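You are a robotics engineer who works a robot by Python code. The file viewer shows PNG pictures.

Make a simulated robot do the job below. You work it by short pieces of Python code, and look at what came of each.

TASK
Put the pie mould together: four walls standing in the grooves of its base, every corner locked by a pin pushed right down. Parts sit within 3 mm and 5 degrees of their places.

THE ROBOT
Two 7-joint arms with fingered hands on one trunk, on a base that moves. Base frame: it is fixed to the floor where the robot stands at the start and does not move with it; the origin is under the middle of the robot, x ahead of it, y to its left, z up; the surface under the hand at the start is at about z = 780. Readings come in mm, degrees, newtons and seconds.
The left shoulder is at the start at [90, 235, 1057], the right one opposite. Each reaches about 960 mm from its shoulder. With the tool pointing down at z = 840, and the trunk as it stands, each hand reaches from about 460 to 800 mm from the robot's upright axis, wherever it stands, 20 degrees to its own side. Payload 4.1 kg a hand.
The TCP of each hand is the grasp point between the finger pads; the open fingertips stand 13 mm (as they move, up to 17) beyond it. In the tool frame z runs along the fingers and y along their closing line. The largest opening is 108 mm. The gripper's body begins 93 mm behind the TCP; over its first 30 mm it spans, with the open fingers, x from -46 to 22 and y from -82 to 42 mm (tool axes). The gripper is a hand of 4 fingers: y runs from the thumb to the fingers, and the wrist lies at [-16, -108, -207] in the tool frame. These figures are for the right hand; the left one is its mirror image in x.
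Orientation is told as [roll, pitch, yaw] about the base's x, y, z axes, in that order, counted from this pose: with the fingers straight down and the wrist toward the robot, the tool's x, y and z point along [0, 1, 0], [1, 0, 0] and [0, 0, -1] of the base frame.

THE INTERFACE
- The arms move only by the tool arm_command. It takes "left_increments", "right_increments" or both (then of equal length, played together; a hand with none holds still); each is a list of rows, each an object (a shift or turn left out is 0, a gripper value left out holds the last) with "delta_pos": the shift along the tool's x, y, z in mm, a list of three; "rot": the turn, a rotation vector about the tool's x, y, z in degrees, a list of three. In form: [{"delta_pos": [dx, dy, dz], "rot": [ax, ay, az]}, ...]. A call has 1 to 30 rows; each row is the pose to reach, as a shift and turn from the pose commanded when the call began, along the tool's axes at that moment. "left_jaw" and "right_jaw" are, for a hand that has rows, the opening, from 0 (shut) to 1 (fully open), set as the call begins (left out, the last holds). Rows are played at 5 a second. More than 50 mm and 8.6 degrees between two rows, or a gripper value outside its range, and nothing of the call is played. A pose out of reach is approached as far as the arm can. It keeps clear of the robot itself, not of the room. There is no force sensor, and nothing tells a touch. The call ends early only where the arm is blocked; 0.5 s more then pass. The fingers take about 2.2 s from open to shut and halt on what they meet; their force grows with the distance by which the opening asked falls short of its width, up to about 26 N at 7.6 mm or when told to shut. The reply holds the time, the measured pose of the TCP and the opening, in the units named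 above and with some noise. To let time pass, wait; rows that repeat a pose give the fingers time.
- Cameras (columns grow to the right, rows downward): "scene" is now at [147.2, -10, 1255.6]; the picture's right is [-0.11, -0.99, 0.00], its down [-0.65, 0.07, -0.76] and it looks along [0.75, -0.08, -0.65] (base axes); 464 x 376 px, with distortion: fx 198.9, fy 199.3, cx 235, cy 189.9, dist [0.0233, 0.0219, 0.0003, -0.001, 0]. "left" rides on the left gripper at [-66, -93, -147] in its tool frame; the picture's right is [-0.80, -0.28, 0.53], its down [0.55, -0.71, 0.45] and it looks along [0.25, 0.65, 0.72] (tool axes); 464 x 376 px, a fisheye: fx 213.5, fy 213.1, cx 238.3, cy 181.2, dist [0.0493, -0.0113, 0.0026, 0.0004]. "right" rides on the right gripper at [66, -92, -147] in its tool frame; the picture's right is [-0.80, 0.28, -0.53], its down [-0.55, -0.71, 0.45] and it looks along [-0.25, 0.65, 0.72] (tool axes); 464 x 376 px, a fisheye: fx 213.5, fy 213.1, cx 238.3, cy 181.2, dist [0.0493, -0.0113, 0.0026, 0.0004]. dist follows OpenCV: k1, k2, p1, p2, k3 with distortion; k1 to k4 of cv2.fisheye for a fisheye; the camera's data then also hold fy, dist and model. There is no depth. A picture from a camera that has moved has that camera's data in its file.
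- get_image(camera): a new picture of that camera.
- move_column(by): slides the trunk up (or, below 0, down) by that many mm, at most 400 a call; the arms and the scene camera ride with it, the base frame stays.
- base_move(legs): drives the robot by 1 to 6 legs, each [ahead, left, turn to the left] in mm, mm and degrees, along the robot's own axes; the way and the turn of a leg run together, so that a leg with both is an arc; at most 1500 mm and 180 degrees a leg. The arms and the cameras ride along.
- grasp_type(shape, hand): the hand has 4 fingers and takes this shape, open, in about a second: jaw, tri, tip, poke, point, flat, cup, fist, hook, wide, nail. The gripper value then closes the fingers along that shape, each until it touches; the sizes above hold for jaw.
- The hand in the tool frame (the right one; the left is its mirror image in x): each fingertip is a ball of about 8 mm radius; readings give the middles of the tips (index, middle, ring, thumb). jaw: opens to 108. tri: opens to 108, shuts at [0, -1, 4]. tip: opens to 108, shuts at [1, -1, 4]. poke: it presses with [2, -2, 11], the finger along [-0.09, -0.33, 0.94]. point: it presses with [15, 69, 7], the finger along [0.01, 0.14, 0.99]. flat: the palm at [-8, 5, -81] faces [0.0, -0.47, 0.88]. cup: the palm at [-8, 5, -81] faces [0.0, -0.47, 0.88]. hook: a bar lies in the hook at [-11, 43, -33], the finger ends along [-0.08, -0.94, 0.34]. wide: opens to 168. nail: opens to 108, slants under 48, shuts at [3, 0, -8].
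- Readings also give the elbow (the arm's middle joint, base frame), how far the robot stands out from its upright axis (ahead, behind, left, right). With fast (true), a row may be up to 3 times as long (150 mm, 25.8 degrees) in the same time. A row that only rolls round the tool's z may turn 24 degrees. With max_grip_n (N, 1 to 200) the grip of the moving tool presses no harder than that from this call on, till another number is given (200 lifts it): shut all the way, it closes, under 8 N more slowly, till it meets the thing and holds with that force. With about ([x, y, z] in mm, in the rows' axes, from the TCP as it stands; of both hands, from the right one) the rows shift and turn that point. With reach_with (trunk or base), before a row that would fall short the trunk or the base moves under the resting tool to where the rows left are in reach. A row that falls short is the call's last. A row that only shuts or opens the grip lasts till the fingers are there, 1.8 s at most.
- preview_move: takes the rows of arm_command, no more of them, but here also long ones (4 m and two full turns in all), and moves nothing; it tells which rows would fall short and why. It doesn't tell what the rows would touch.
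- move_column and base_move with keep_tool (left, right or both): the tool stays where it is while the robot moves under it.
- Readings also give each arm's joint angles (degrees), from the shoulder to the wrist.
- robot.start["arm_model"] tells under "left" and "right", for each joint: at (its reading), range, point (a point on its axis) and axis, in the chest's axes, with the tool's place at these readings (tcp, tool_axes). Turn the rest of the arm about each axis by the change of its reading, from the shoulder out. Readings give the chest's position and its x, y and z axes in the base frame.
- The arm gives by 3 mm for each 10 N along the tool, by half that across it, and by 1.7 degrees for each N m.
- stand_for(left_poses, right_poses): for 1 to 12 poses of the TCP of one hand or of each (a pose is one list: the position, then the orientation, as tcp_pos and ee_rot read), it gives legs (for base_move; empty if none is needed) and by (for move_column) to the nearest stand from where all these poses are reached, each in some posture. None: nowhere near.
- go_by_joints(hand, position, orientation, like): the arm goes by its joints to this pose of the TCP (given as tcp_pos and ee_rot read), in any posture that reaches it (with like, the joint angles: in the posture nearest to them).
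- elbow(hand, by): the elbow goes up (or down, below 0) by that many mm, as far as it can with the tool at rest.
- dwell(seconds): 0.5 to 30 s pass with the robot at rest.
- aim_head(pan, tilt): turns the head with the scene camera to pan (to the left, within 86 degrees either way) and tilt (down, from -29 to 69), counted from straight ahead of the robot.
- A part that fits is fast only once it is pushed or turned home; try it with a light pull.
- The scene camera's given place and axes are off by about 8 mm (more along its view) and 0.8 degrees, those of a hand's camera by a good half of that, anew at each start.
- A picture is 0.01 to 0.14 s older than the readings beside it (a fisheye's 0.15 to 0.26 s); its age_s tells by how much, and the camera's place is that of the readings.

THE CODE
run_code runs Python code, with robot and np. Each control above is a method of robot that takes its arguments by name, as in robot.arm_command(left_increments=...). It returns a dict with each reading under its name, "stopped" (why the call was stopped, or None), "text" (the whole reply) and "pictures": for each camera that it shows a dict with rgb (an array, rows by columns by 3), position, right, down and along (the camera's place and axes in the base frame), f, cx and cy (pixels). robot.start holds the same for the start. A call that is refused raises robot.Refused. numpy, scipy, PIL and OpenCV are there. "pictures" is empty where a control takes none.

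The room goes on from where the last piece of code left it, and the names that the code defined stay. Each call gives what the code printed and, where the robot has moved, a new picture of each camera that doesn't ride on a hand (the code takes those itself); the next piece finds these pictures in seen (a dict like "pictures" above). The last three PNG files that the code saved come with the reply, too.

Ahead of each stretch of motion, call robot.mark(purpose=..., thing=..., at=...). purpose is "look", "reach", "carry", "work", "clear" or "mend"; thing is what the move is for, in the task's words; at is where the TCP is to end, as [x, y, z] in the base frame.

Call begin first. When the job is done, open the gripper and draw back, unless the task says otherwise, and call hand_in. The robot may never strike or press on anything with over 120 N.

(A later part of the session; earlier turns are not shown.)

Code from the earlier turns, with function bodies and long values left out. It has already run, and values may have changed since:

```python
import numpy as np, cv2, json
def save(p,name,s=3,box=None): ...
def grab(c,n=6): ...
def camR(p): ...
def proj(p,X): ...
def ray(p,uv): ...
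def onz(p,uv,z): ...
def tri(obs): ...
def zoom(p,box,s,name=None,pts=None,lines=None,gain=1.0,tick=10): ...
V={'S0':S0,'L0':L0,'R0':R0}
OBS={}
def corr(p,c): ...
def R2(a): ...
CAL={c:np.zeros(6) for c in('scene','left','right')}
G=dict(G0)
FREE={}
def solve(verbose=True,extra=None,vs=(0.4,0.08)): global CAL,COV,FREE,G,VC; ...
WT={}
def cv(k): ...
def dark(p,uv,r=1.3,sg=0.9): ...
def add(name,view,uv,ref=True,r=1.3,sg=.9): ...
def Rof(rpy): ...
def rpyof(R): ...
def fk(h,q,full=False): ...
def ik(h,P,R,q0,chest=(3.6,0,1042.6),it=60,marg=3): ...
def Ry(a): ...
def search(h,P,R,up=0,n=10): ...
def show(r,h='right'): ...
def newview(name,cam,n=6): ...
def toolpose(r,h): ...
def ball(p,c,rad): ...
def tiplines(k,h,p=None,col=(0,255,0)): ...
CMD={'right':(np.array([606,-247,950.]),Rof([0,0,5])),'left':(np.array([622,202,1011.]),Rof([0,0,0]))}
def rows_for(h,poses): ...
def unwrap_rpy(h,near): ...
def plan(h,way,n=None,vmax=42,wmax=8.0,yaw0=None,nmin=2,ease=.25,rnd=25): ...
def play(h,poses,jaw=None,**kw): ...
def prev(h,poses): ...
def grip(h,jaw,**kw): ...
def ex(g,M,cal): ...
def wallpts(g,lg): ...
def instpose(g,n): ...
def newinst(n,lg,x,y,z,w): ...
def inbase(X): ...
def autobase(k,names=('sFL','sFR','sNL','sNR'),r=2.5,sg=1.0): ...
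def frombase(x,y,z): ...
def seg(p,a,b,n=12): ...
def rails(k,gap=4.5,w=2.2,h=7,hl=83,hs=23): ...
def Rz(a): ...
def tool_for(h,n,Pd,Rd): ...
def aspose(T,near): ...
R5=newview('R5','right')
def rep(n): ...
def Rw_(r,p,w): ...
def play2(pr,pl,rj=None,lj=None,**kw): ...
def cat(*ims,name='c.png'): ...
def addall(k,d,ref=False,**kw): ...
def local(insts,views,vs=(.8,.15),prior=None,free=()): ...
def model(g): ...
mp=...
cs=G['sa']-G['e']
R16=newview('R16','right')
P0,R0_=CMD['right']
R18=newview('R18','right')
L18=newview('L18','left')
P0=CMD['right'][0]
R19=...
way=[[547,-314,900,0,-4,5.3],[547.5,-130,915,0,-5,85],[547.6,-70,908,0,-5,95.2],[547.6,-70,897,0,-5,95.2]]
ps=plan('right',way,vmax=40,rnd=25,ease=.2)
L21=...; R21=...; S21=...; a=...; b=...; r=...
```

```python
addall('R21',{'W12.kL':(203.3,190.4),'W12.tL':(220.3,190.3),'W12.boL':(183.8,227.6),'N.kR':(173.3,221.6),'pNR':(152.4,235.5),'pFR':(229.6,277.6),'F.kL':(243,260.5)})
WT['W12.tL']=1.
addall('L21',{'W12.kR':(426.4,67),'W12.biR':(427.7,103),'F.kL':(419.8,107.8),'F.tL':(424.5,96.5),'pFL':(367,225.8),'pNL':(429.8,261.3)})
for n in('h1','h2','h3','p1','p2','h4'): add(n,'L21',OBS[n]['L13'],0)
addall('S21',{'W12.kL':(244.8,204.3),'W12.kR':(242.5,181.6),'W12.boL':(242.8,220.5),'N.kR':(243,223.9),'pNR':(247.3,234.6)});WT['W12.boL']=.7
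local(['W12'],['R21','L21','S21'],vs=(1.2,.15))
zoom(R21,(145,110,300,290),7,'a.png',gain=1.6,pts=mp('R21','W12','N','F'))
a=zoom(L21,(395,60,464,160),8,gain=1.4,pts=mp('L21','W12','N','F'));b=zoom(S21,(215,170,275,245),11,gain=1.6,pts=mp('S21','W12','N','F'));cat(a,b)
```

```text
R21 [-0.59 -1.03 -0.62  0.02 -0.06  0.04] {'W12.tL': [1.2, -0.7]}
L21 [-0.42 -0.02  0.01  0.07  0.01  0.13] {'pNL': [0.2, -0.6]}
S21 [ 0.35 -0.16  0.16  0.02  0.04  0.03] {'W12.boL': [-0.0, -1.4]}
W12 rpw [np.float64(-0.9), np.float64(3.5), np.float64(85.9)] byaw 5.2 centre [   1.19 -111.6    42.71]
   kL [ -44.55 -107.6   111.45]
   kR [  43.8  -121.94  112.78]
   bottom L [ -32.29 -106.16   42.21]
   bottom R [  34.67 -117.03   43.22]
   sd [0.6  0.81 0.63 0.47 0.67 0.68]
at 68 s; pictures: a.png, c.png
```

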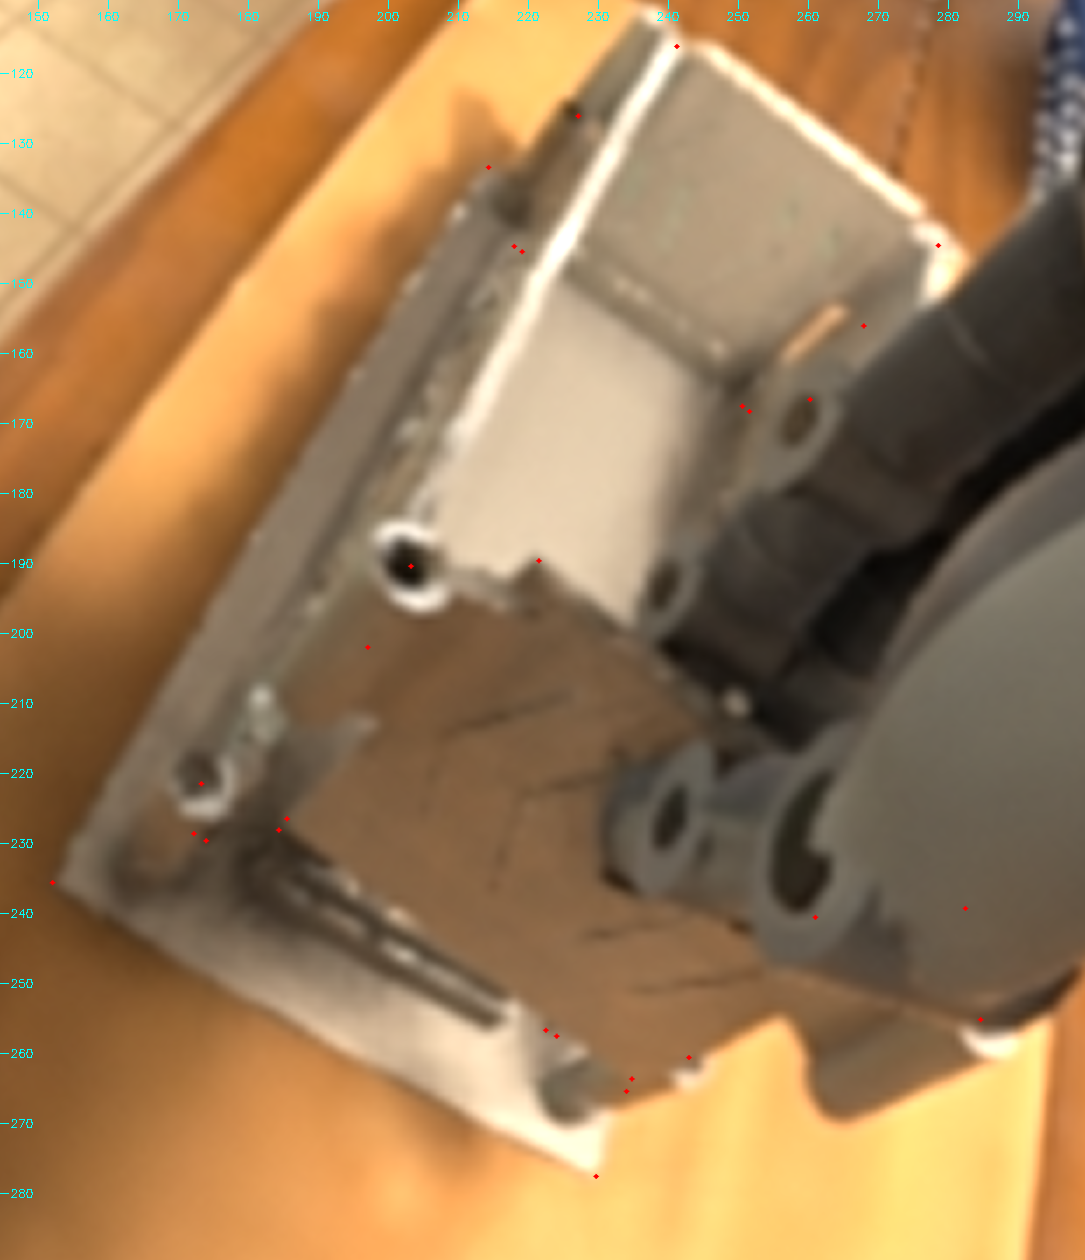

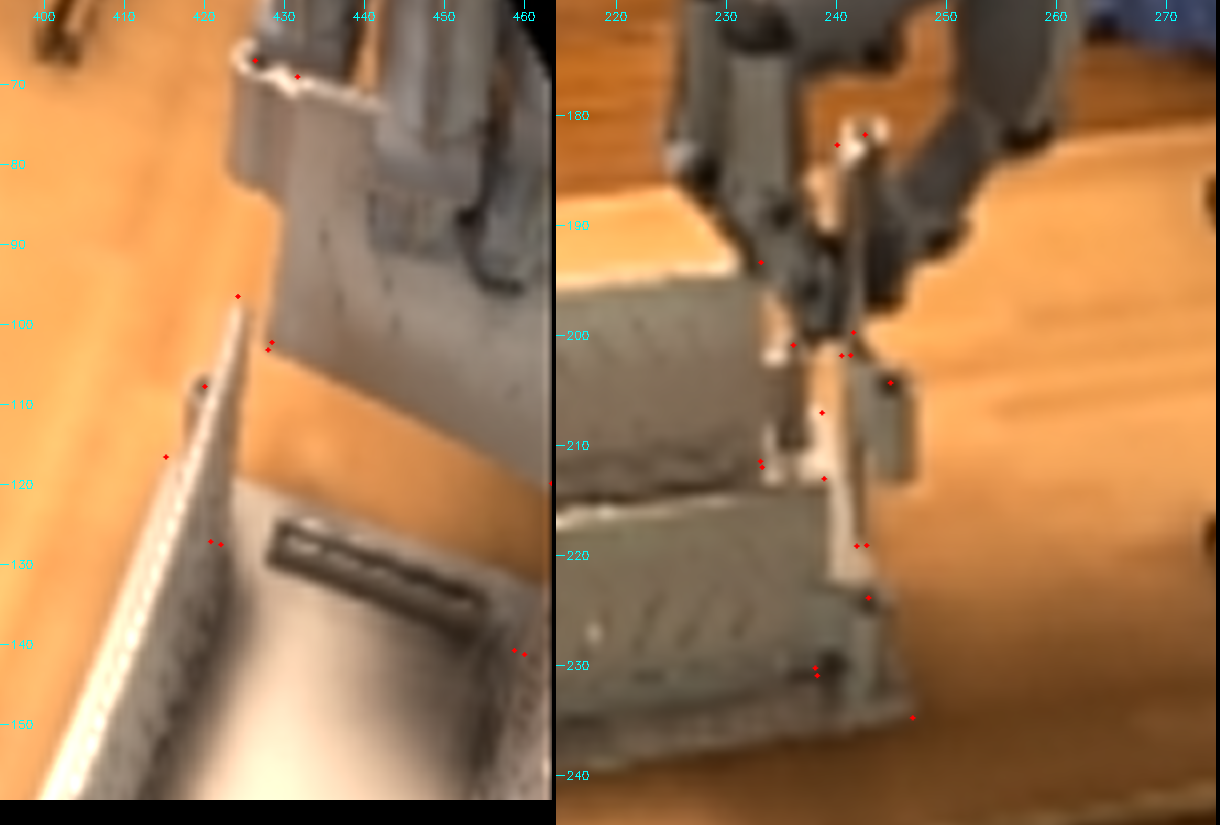

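```python
Rd=Rw_(0,0.3,G['byaw']+90)
w0=aspose(tool_for('right','W12',frombase(0,-cs-5.5,36),Rd),95);w1=aspose(tool_for('right','W12',frombase(0,-cs-1.5,13),Rd),95);print(w0,w1)
ps=plan('right',[w0],n=3)+[(w[:3],Rof(w[3:])) for w in(w0*.7+w1*.3,w0*.4+w1*.6,w0*.15+w1*.85,w1)]
r=play('right',ps)
R22=newview('R22','right');L22=newview('L22','left');S22=newview('S22','scene')
newinst('W13',False,*frombase(0,-cs-1.5,13),G['byaw']+90)
zoom(R22,(155,165,300,290),8,'a.png',gain=1.6,pts=mp('R22','W13','N','F'))
a=zoom(L22,(395,70,464,160),9,gain=1.4,pts=mp('L22','W13','N','F'));b=zoom(S22,(215,175,275,245),11,gain=1.6,pts=mp('S22','W13','N','F'));cat(a,b)
```

```text
[545.59 -64.16 890.6    0.33  -8.32 104.4 ] [545.23 -60.18 867.6    0.33  -8.32 104.4 ]
t 69.4 stopped None | right [545.4, -59.1, 868.6] [0.3, -8.2, 104.4] w 0.0 tips [[9.6, 5.2, 4.5], [-10.1, 3.0, 3.3], [-26.6, -3.4, -71.0], [0.8, -9.5, 1.5]] q [52.0, 38.5, -27.4, 112.9, 99.8, -87.8, -30.7] elb [391.8, -417.6, 899.9] chest [4.5, -0.1, 1046.6]
   err [0.2 1.1 1. ] [-0.11 -0.06 -0.01]
at 69 s; pictures: scene, a.png, c.png
```

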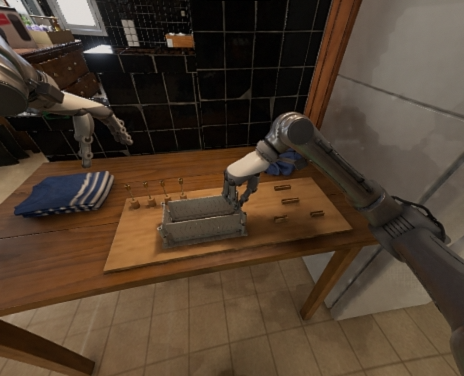

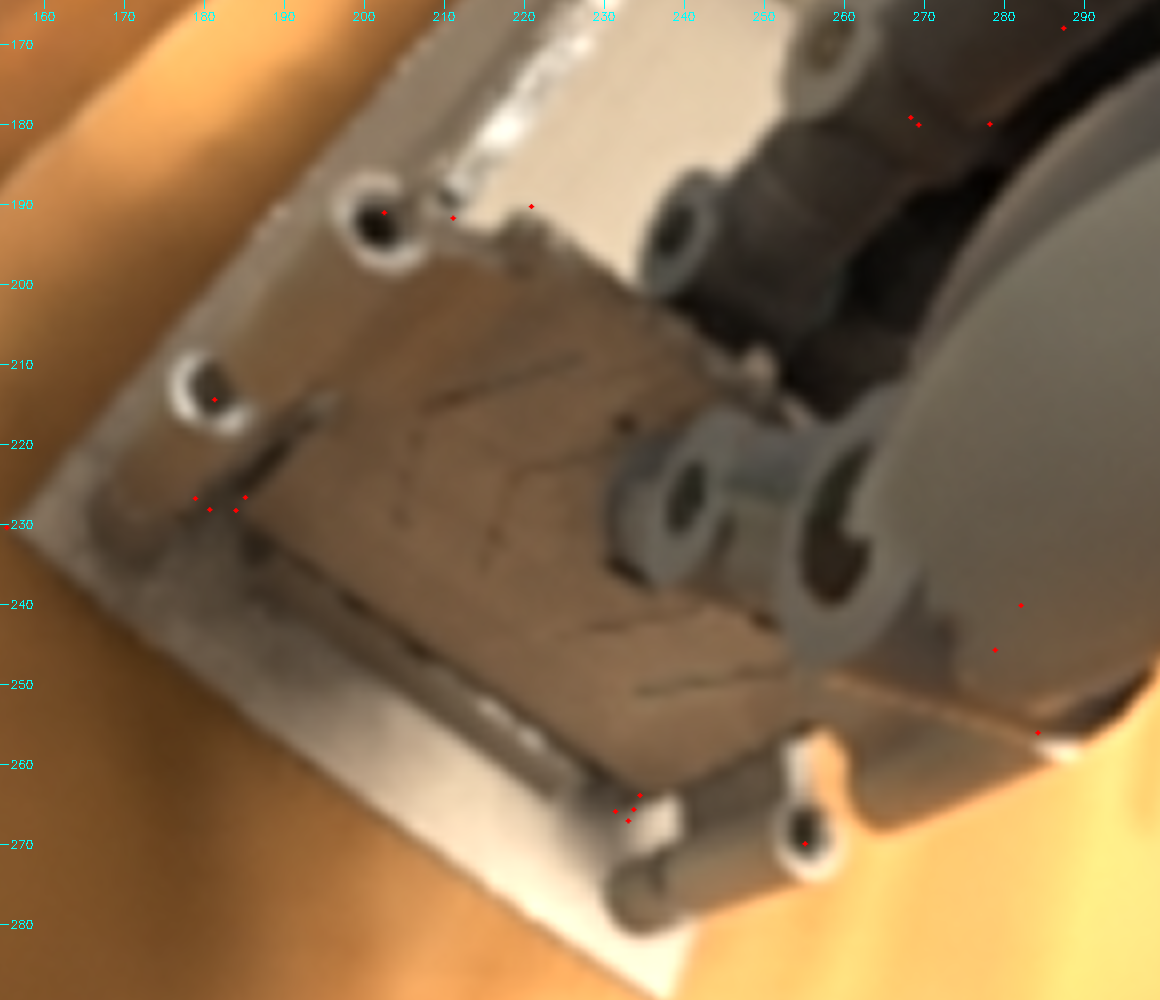

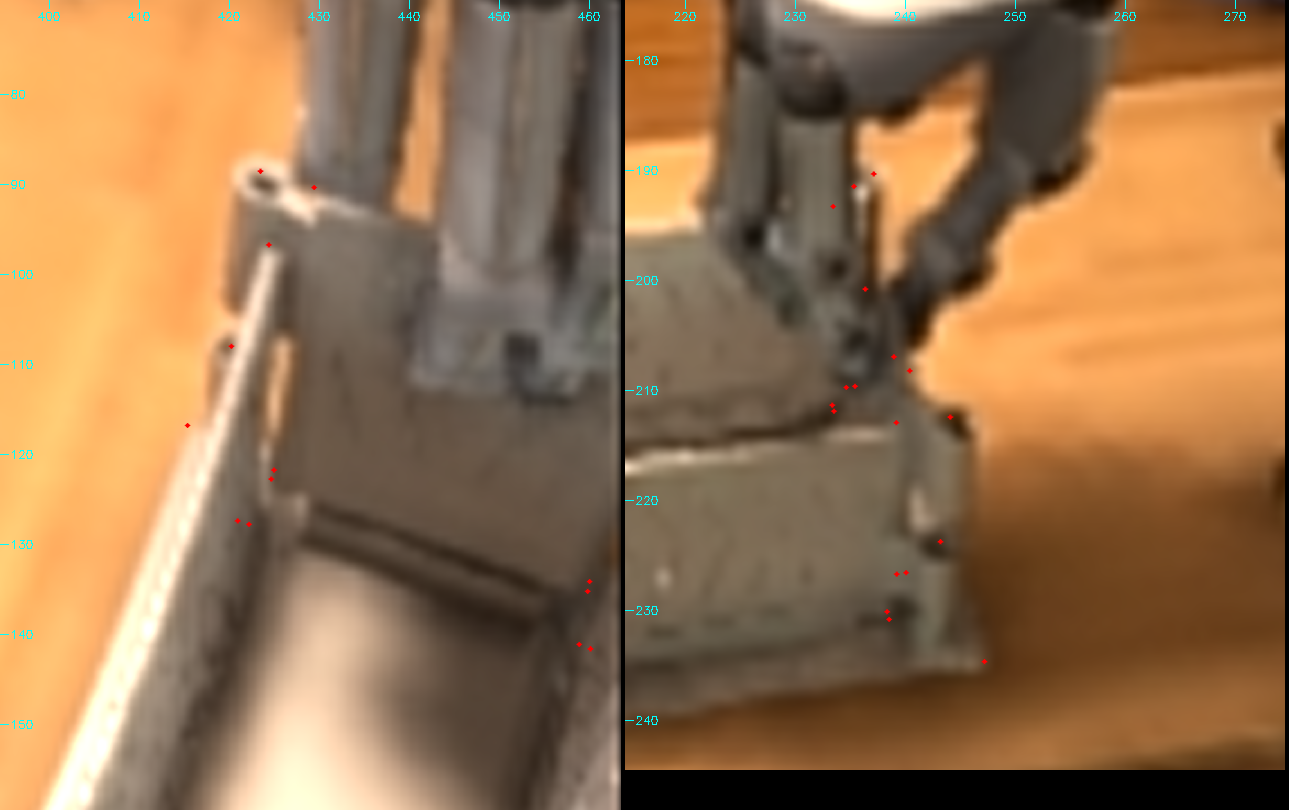

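```python
addall('R22',{'W13.kL':(202,192.3),'W13.tL':(220.4,191.3),'W13.boL':(183.6,228.4),'W13.boR':(234.3,264.3),'N.kR':(180.7,213.4),'pNR':(155.2,231),'pFR':(238,289.6),'F.kL':(255.4,268.8)})
WT['W13.tL']=1.
addall('L22',{'W13.kR':(423.8,89.7),'W13.biR':(424.8,123.7),'F.kL':(419.8,107.8),'F.tL':(424.5,96.8),'pFL':(367,225.8),'pNL':(429.8,261.3)})
for n in('h1','h2','h3','p1','p2','h4'): add(n,'L22',OBS[n]['L13'],0)
addall('S22',{'W13.kL':(244.5,212.8),'N.kR':(243,223.9),'pNR':(247.3,234.8)})
local(['W13'],['R22','L22','S22'],vs=(1.2,.15))
zoom(R22,(150,165,300,295),8,'a.png',gain=1.8,pts=mp('R22','W13','N','F'),lines=rails('R22',gap=4,hs=25))
```

```text
R22 [-0.15  0.77  0.3  -0.07  0.05  0.13] {'pNR': [0.1, -1.3], 'pFR': [-0.6, -0.0], 'N.kR': [0.6, 0.2]}
L22 [-0.44 -0.2   0.22 -0.01 -0.01  0.01] {'F.kL': [0.7, 0.2], 'W13.kR': [-0.6, -0.1]}
S22 [ 0.06 -0.27  0.    0.03  0.01 -0.  ] {}
W13 rpw [np.float64(0.1), np.float64(-0.5), np.float64(96.9)] byaw 5.2 centre [  0.32 -97.7   11.9 ]
   kL [ -44.07 -107.21   80.98]
   kR [  45.4  -104.56   80.84]
   bottom L [-33.59 -98.71  11.95]
   bottom R [ 34.23 -96.7   11.85]
   sd [0.45 0.61 0.59 0.37 0.61 0.74]
at 69 s; pictures: a.png
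```

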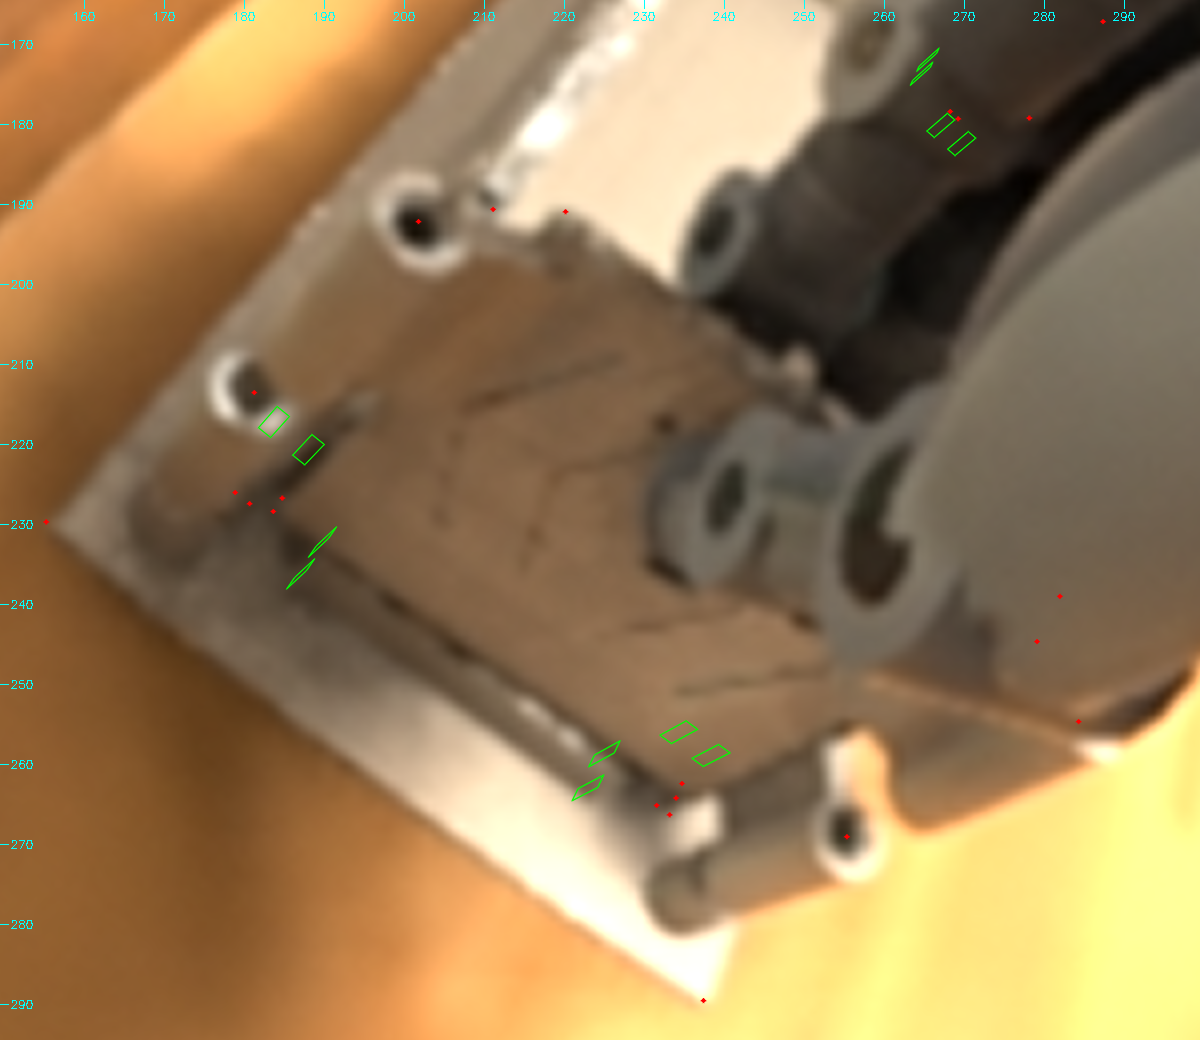

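```python
w1=aspose(tool_for('right','W13',frombase(0,-cs-.4,10.8),Rw_(0,0,G['byaw']+90.2)),95);w2=w1.copy();w2[2]-=11
ps=[(w[:3],Rof(w[3:])) for w in(w1,w1*.8+w2*.2,w1*.5+w2*.5,w1*.2+w2*.8,w2)]
r=play('right',ps)
R23=newview('R23','right');L23=newview('L23','left');S23=newview('S23','scene')
newinst('W14',False,*frombase(0,-cs-.4,1),G['byaw']+90)
zoom(R23,(150,165,300,295),8,'a.png',gain=1.8,pts=mp('R23','W14','N','F'))
a=zoom(L23,(395,70,464,160),9,gain=1.4,pts=mp('L23','W14','N','F'));b=zoom(S23,(215,175,275,245),11,gain=1.6,pts=mp('S23','W14','N','F'));cat(a,b)
```

```text
t 70.9 stopped None | right [544.7, -61.5, 857.3] [0.5, -8.0, 102.8] w 0.0 tips [[9.6, 5.2, 4.5], [-10.1, 3.0, 3.3], [-26.6, -3.4, -71.0], [0.8, -9.5, 1.5]] q [50.6, 38.5, -28.0, 113.7, 98.0, -86.6, -30.0] elb [384.2, -418.0, 893.2] chest [4.3, -0.1, 1046.6]
   err [-0.1 -2.3  1.8] [ 0.1   0.22 -0.09]
at 71 s; pictures: scene, a.png, c.png
```

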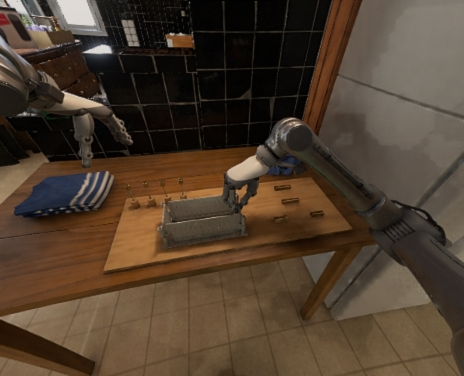

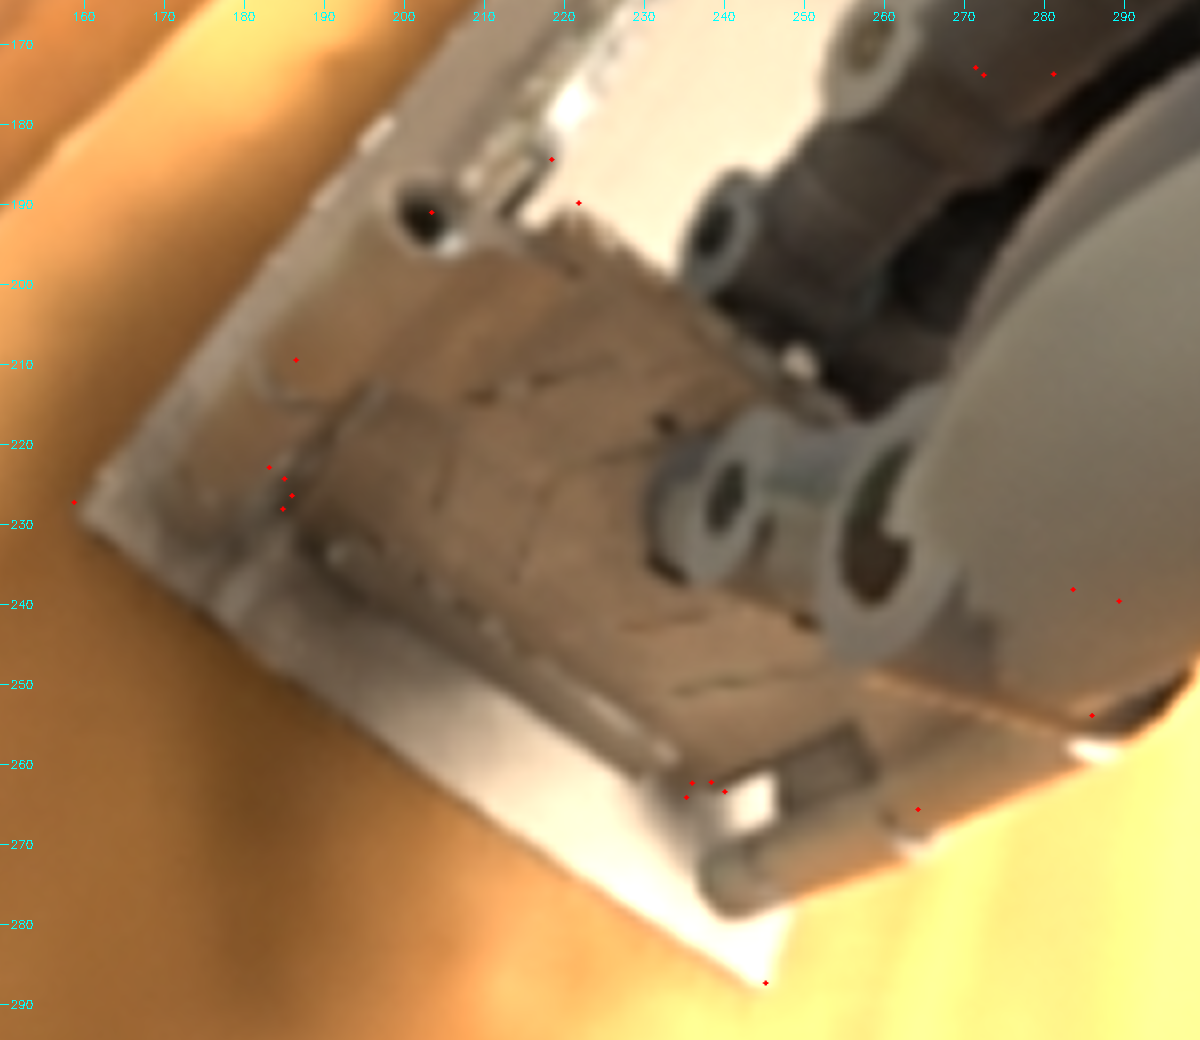

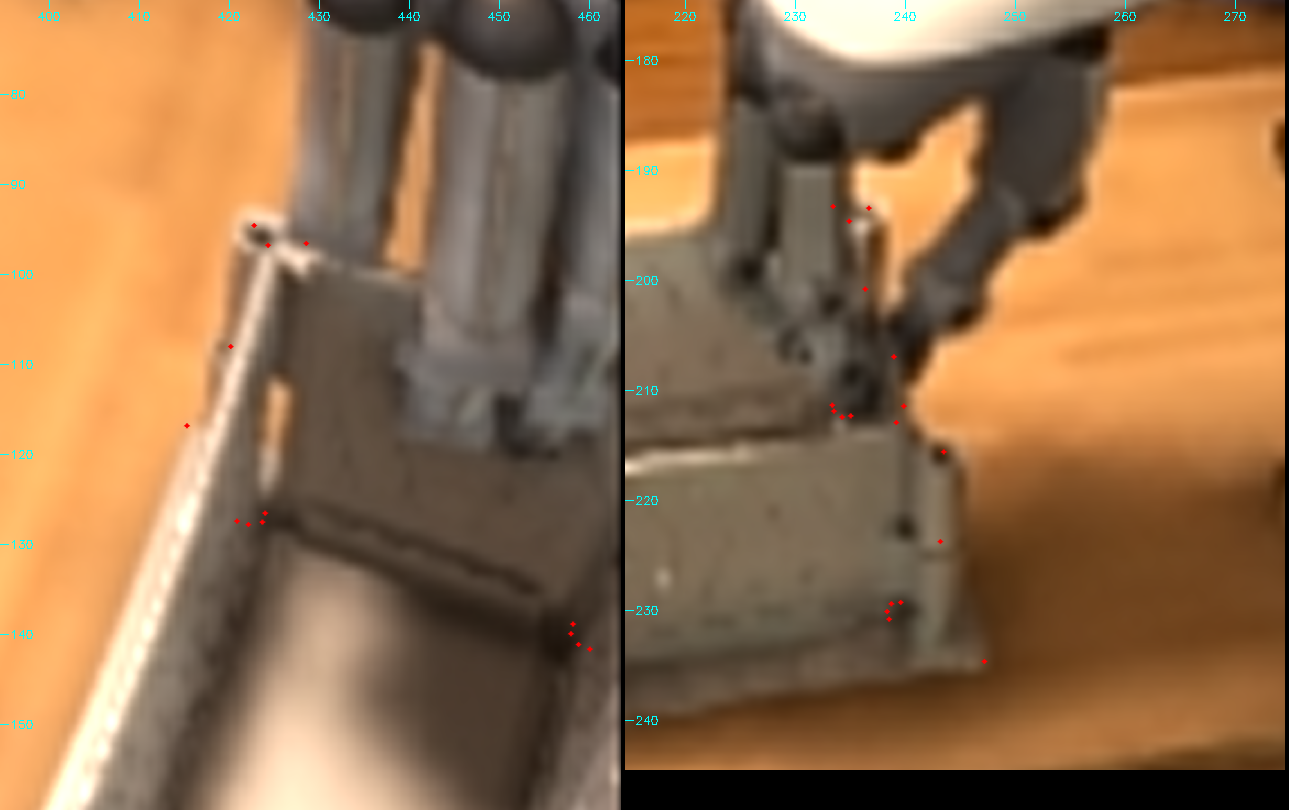

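```python
addall('R23',{'W14.kL':(202.6,191.6),'W14.tL':(221,191),'W14.boL':(184.2,228),'W14.boR':(235,263.8),'pNR':(158.8,229),'pFR':(245.2,288.3),'F.kL':(263.6,266)})
WT['W14.tL']=1.
addall('L23',{'W14.kR':(423.3,95.6),'F.tL':(424.5,96.8),'pFL':(367,225.8),'pNL':(429.8,261.3)})
for n in('h1','h2','h3','p1','p2','h4','F.kL'): add(n,'L23',OBS[n]['L13'],0)
addall('S23',{'W14.kL':(243.3,215.8),'N.kR':(243,223.9),'pNR':(247.3,235)})
local(['W14'],['R23','L23','S23'],vs=(1.2,.15))
```

```text
R23 [ 0.33 -0.86 -0.75  0.04  0.03  0.07] {'pNR': [-0.1, -0.8], 'W14.tL': [-0.2, -0.7]}
L23 [-0.53 -0.12  0.03  0.03  0.    0.05] {}
S23 [ 0.1  -0.06  0.06  0.02  0.01 -0.  ] {}
W14 rpw [np.float64(0.1), np.float64(-0.0), np.float64(95.8)] byaw 5.2 centre [ -0.85 -96.16   0.69]
   kL [ -45.39 -104.35   69.84]
   kR [  44.12 -103.34   69.68]
   bottom L [-34.77 -96.55   0.76]
   bottom R [ 33.08 -95.78   0.63]
   sd [0.54 0.69 0.66 0.39 0.65 0.76]
at 71 s; pictures: none, as the robot has not moved
```

```python
def cyl(p,c,axis,rad,n=24):
    axis=axis/np.linalg.norm(axis);a=np.cross(axis,[1,0,0]);a/=np.linalg.norm(a);b=np.cross(axis,a);t=np.linspace(0,2*np.pi,n+1)
    return proj(p,c+rad*(np.outer(np.cos(t),a)+np.outer(np.sin(t),b)))
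def pinlines(k,top,ax,hr=6,hh=17,L=None,sr=1.6):
    p=cv(k);ax=ax/np.linalg.norm(ax)
    o=[cyl(p,top,ax,hr),cyl(p,top+ax*hh,ax,hr)]
    if L:o.append((seg(p,top+ax*hh,top+ax*L),(255,0,0)))
    return o
M=model(G)
ls=[]
for i in'34': ls+=pinlines('R16',FREE['p'+i],M['h'+i]-FREE['p'+i])
a=zoom(R16,(290,245,355,325),10,gain=1.3,lines=ls)
ls=[]
for i in'34': ls+=pinlines('R5',FREE['p'+i],M['h'+i]-FREE['p'+i])
b=zoom(R5,(185,55,255,125),10,gain=1.3,lines=ls);cat(a,b)
def campose(h,P,R):
    k='R2' if h=='right' else 'L0';r=V[k]['read'];Pt,Rt=toolpose(r,h);p=corr(V[k],CAL[h]);q=dict(p)
    q['position']=P+R@Rt.T@(p['position']-Pt)
    for a in('right','down','along'):q[a]=R@Rt.T@p[a]
    return q
pts=[frombase(sx*45,109,z) for sx in(1,-1) for z in(70,80,120,160)]
o=[]
for w in([555,-95,915,0,-5,105],[585,-75,915,0,-5,80]):
    q=campose('right',np.array(w[:3],float),Rof(w[3:]));print(q['position'],[np.linalg.norm(q['position']-x).round() for x in pts[::4]])
    o.append(zoom(R19,(100,0,464,300),2,pts=proj(q,pts),tick=40))
cat(*o,name='a.png')
```

```text
[ 517.58 -218.63 1055.16] [np.float64(414.0), np.float64(404.0)]
[ 498.84 -171.23 1055.16] [np.float64(376.0), np.float64(362.0)]
at 71 s; pictures: c.png, a.png
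```

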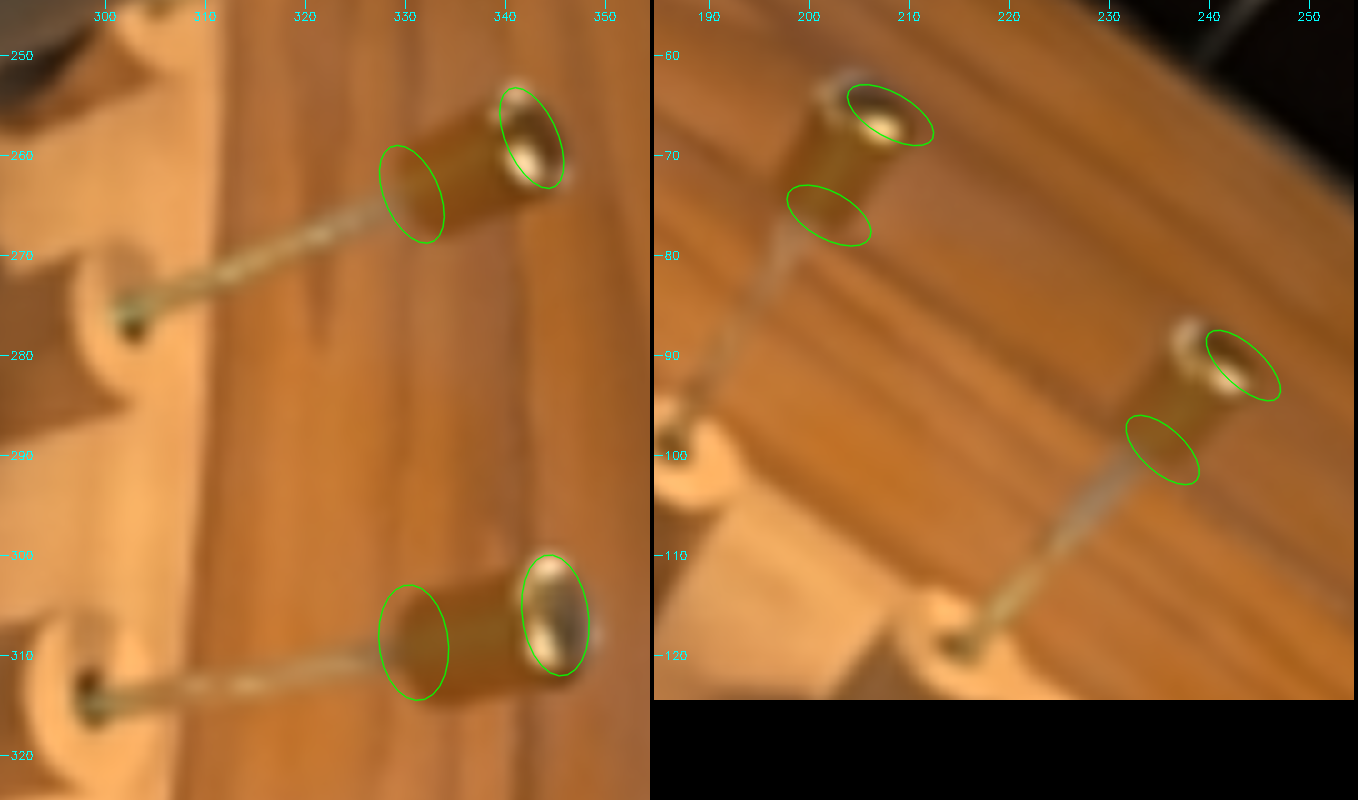

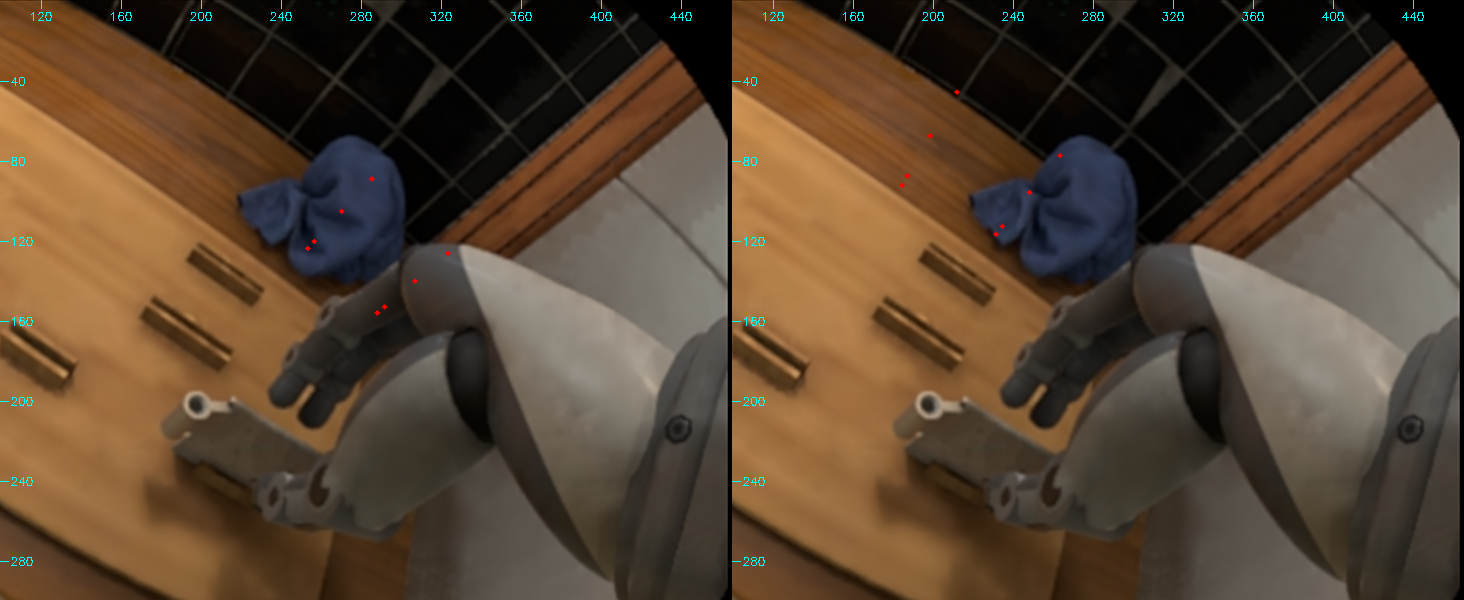

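```python
robot.mark(purpose='clear',thing='second short wall',at=[578,-62,912])
r=play('right',[CMD['right']]*3,0.3)
P0=CMD['right'][0]
pr=plan('right',[[P0[0],P0[1],905,0,-7,101],[578,-62,912,0,-5,82]],n=8,rnd=20)
r=play('right',pr)
robot.mark(purpose='reach',thing='pin',at=[636.5,251,888.5])
r=robot.grasp_type(shape='tri',hand='left');show(r,'left')
pl=plan('left',[[636.5,251.2,930,0,0,-38],[636.5,251.2,888.5,0,0,-40]],n=10)
r=prev('left',pl)
if r['text'].startswith('every row'):
    r=play('left',pl,0.33)
    R24=newview('R24','right');L24=newview('L24','left');S24=newview('S24','scene');M=model(G)
    ls=[]
    for i in'1234': ls+=pinlines('L24',FREE['p'+i],M['h'+i]-FREE['p'+i],hh=16)
    zoom(L24,(170,90,464,330),4.5,'l.png',gain=1.2,tick=20,lines=ls+tiplines('L24','left'))
    zoom(R24,(130,40,330,290),5,'a.png',gain=1.2,tick=20,pts=mp('R24','N','F','W14','W11'))
```

```text
t 72.8 stopped None | right [544.9, -59.9, 855.9] [0.5, -8.0, 102.8] w 33.4 tips [[10.0, 23.4, 3.8], [-8.9, 23.1, 4.0], [-27.6, -6.5, -60.6], [-2.0, -25.6, 3.0]] q [50.5, 38.5, -28.1, 113.7, 97.9, -86.6, -30.0] elb [383.0, -418.2, 892.1] chest [4.5, -0.1, 1046.6]
   err [ 0.1 -0.7  0.4] [ 0.1   0.22 -0.09]
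t 74.7 stopped None | right [578.8, -61.6, 914.3] [0.0, -4.8, 82.1] w 33.4 tips [[10.0, 23.4, 3.8], [-8.9, 23.1, 4.0], [-27.6, -6.5, -60.6], [-2.0, -25.6, 3.0]] q [56.2, 41.2, -28.5, 116.6, 87.8, -84.0, -7.8] elb [398.5, -424.4, 932.9] chest [4.4, -0.1, 1046.6]
   err [0.8 0.4 2.3] [-0.2   0.03  0.1 ]
t 75.6 stopped None | left [627.8, 253.9, 1000.8] [-0.1, 0.3, -22.0] w 105.3 tips [[-10.1, 61.2, 3.1], [9.3, 62.1, 4.1], [26.2, -8.2, -54.6], [6.2, -60.7, 1.6]] q [61.6, 67.2, -31.7, 120.1, 75.3, -86.0, 39.4] elb [328.4, 535.7, 1044.8] chest [4.5, -0.1, 1046.6]
every row is in reach
left fingertips at the last pose, as now bent (base frame): [[675.0, 204.0, 885.0], [689.0, 219.0, 885.0], [646.0, 277.0, 944.0], [593.0, 295.0, 887.0]]
t 78.0 stopped None | left [633.5, 250.2, 888.4] [-0.1, 0.1, -39.8] w 37.0 tips [[-9.6, 25.2, 3.9], [9.8, 24.8, 4.0], [27.7, -6.9, -58.1], [1.6, -25.4, 3.1]] q [49.4, 64.7, -33.0, 118.0, 75.3, -72.9, 17.4] elb [311.3, 541.6, 983.9] chest [4.5, 0.0, 1046.5]
   err [-3.  -1.  -0.1] [-0.01  0.14  0.2 ]
at 78 s; pictures: scene, l.png, a.png
```

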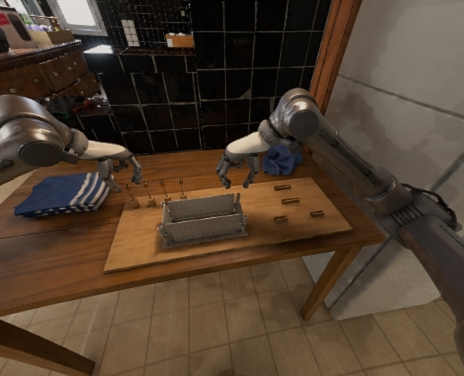

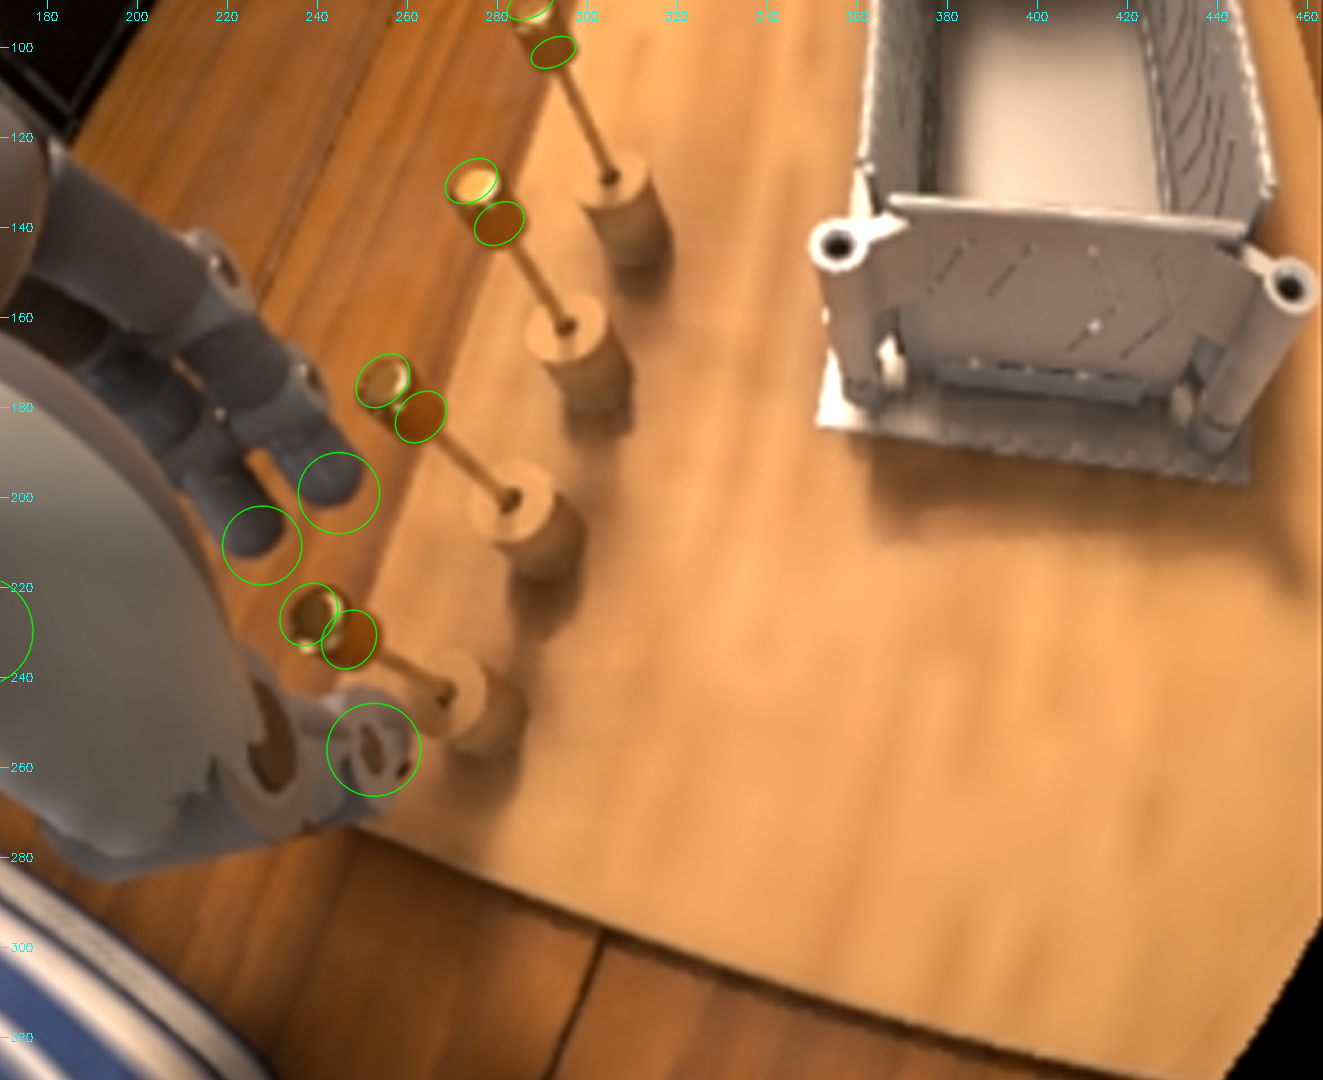

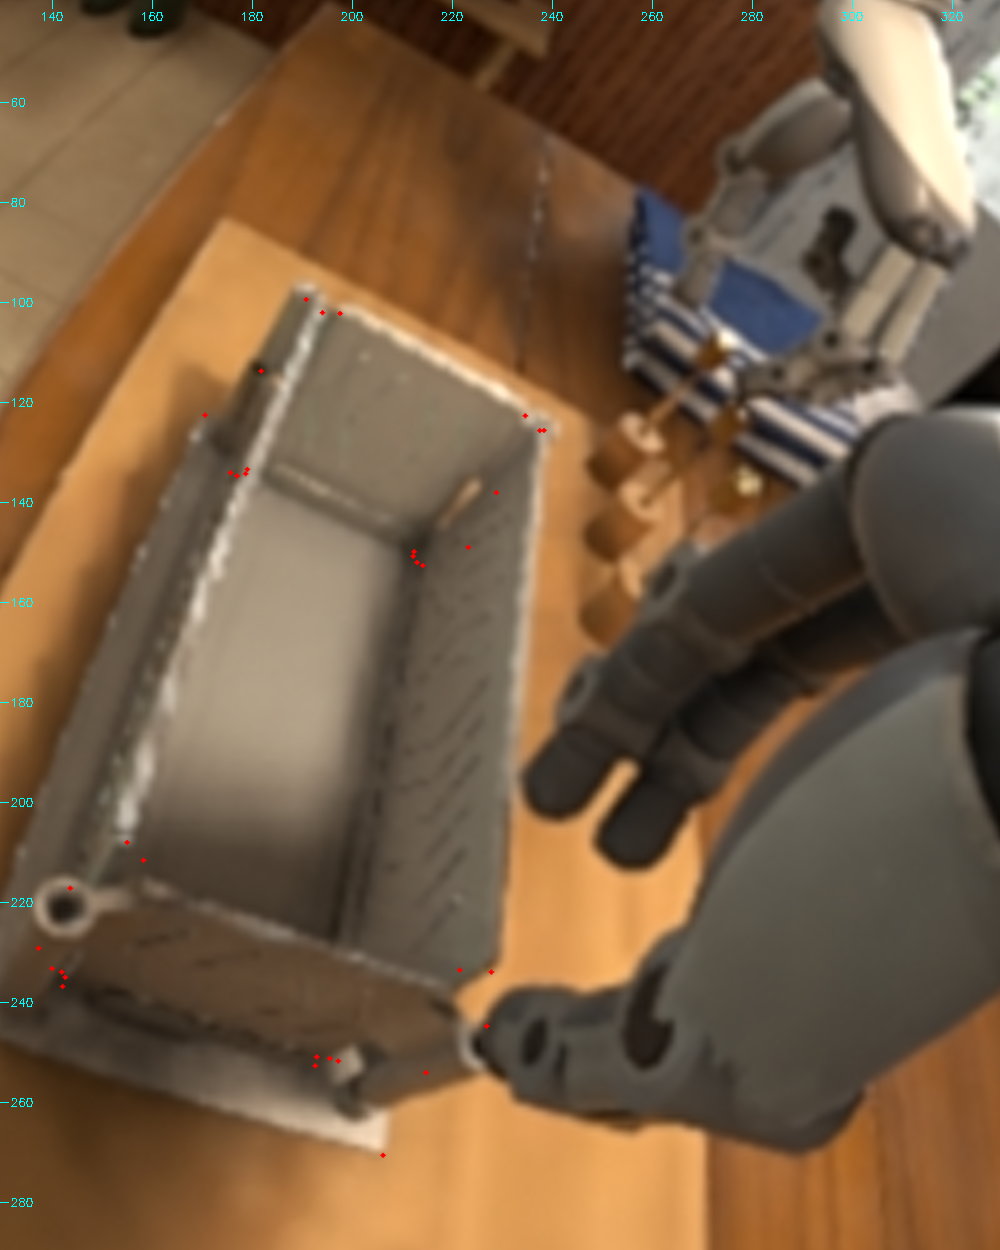

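```python
zoom(L24,(340,110,464,210),10,'a.png',gain=1.0)
zoom(L24,(220,80,330,270),6,'l.png',gain=1.2)
```

```text
at 78 s; pictures: a.png, l.png
```

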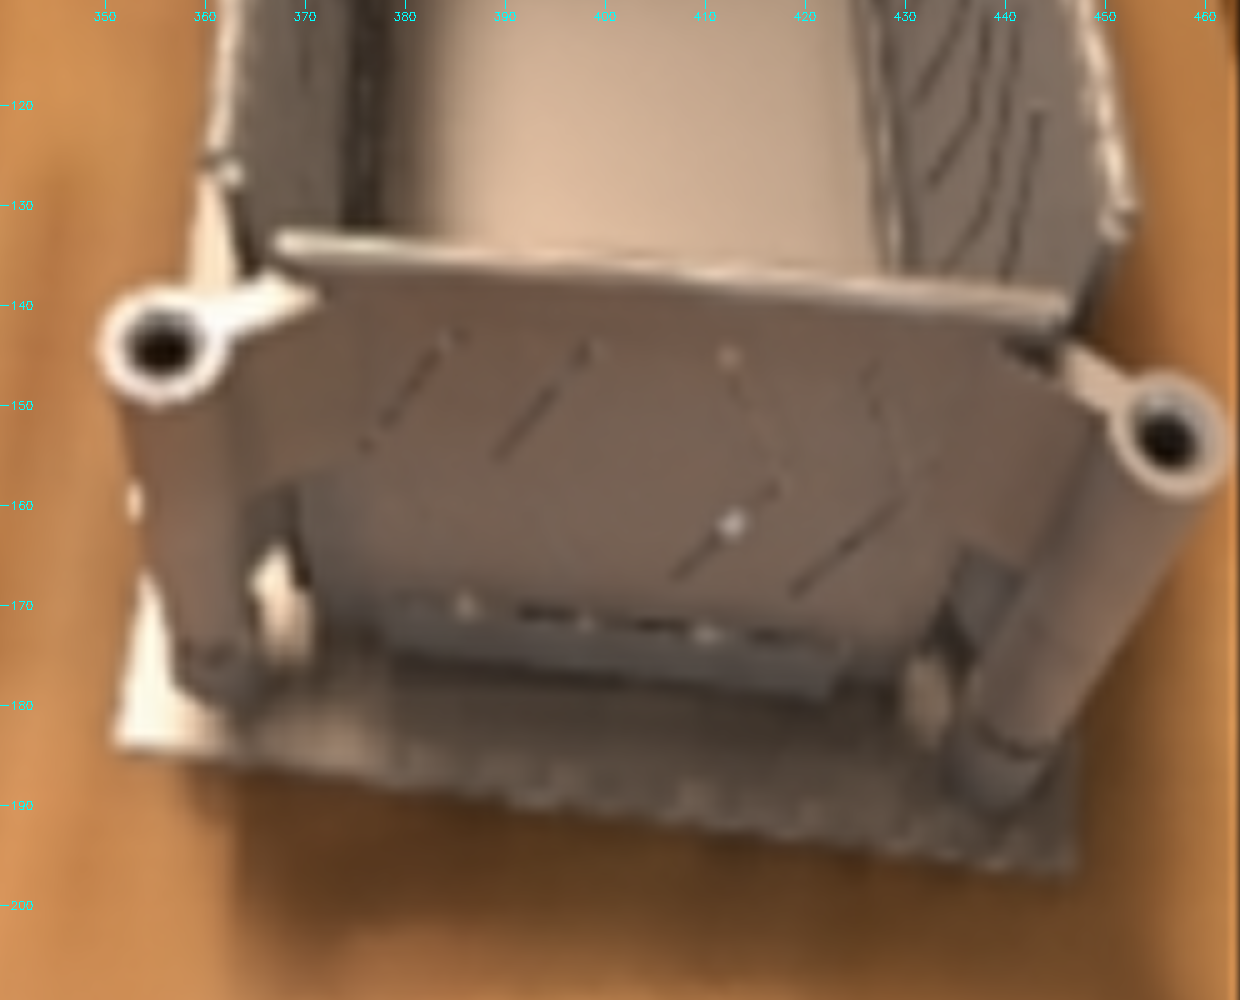

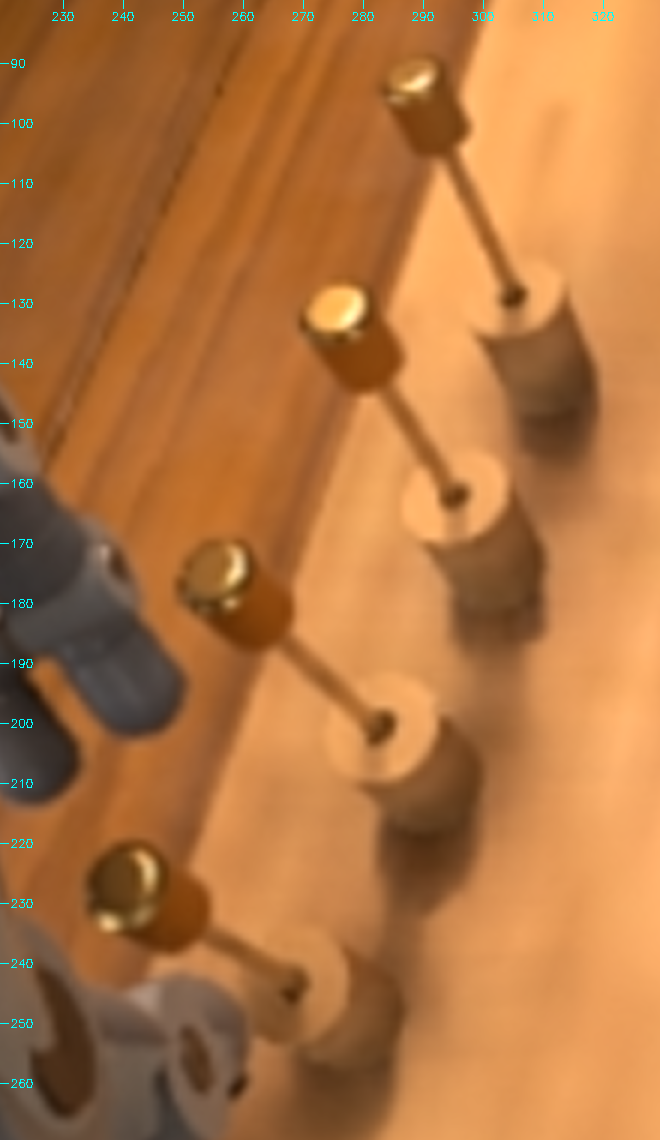

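```python
newinst('SL',False,*frombase(0.8,97,1),G['byaw']-90);newinst('SR',False,*frombase(-.8,-97,1),G['byaw']+90)
addall('L24',{'SL.kL':(355.7,143.8),'SL.kR':(456.3,153),'SL.tL':(367,133.6),'SL.tR':(446.2,140),'F.tR':(361.2,125),'N.tL':(451.8,131),'pFL':(350.5,184.4),'pNL':(447.3,197.2),
 'h1':(267.7,243.5),'h2':(282.8,200.4),'h3':(295.3,162),'h4':(305,128.7),'p1':(239.4,226.4),'p2':(254.8,174.8),'p3':(275,130.7),'p4':(288,92.4)})
addall('L19',{'SL.kL':(375.8,210.7),'SL.kR':(439.2,244.2),'SL.tL':(386,207.8),'SL.tR':(436.3,233.7),'pFL':(366.7,225.9),'pNL':(429.6,261.2)})
for n in('h1','h2','h3','h4'): add(n,'L19',OBS[n]['L13'],0)
addall('S19',{'SL.kR':(159,227.3),'SL.kL':(161.6,202.6),'N.kR':(242.8,223.3),'pNR':(247,234.2)})
zoom(R24,(120,190,240,280),10,'a.png',gain=1.8)
zoom(R24,(160,85,300,150),9,'r.png',gain=1.3)
zoom(S24,(150,180,255,255),11,'s.png',gain=1.5)
```

```text
at 78 s; pictures: a.png, r.png, s.png
```

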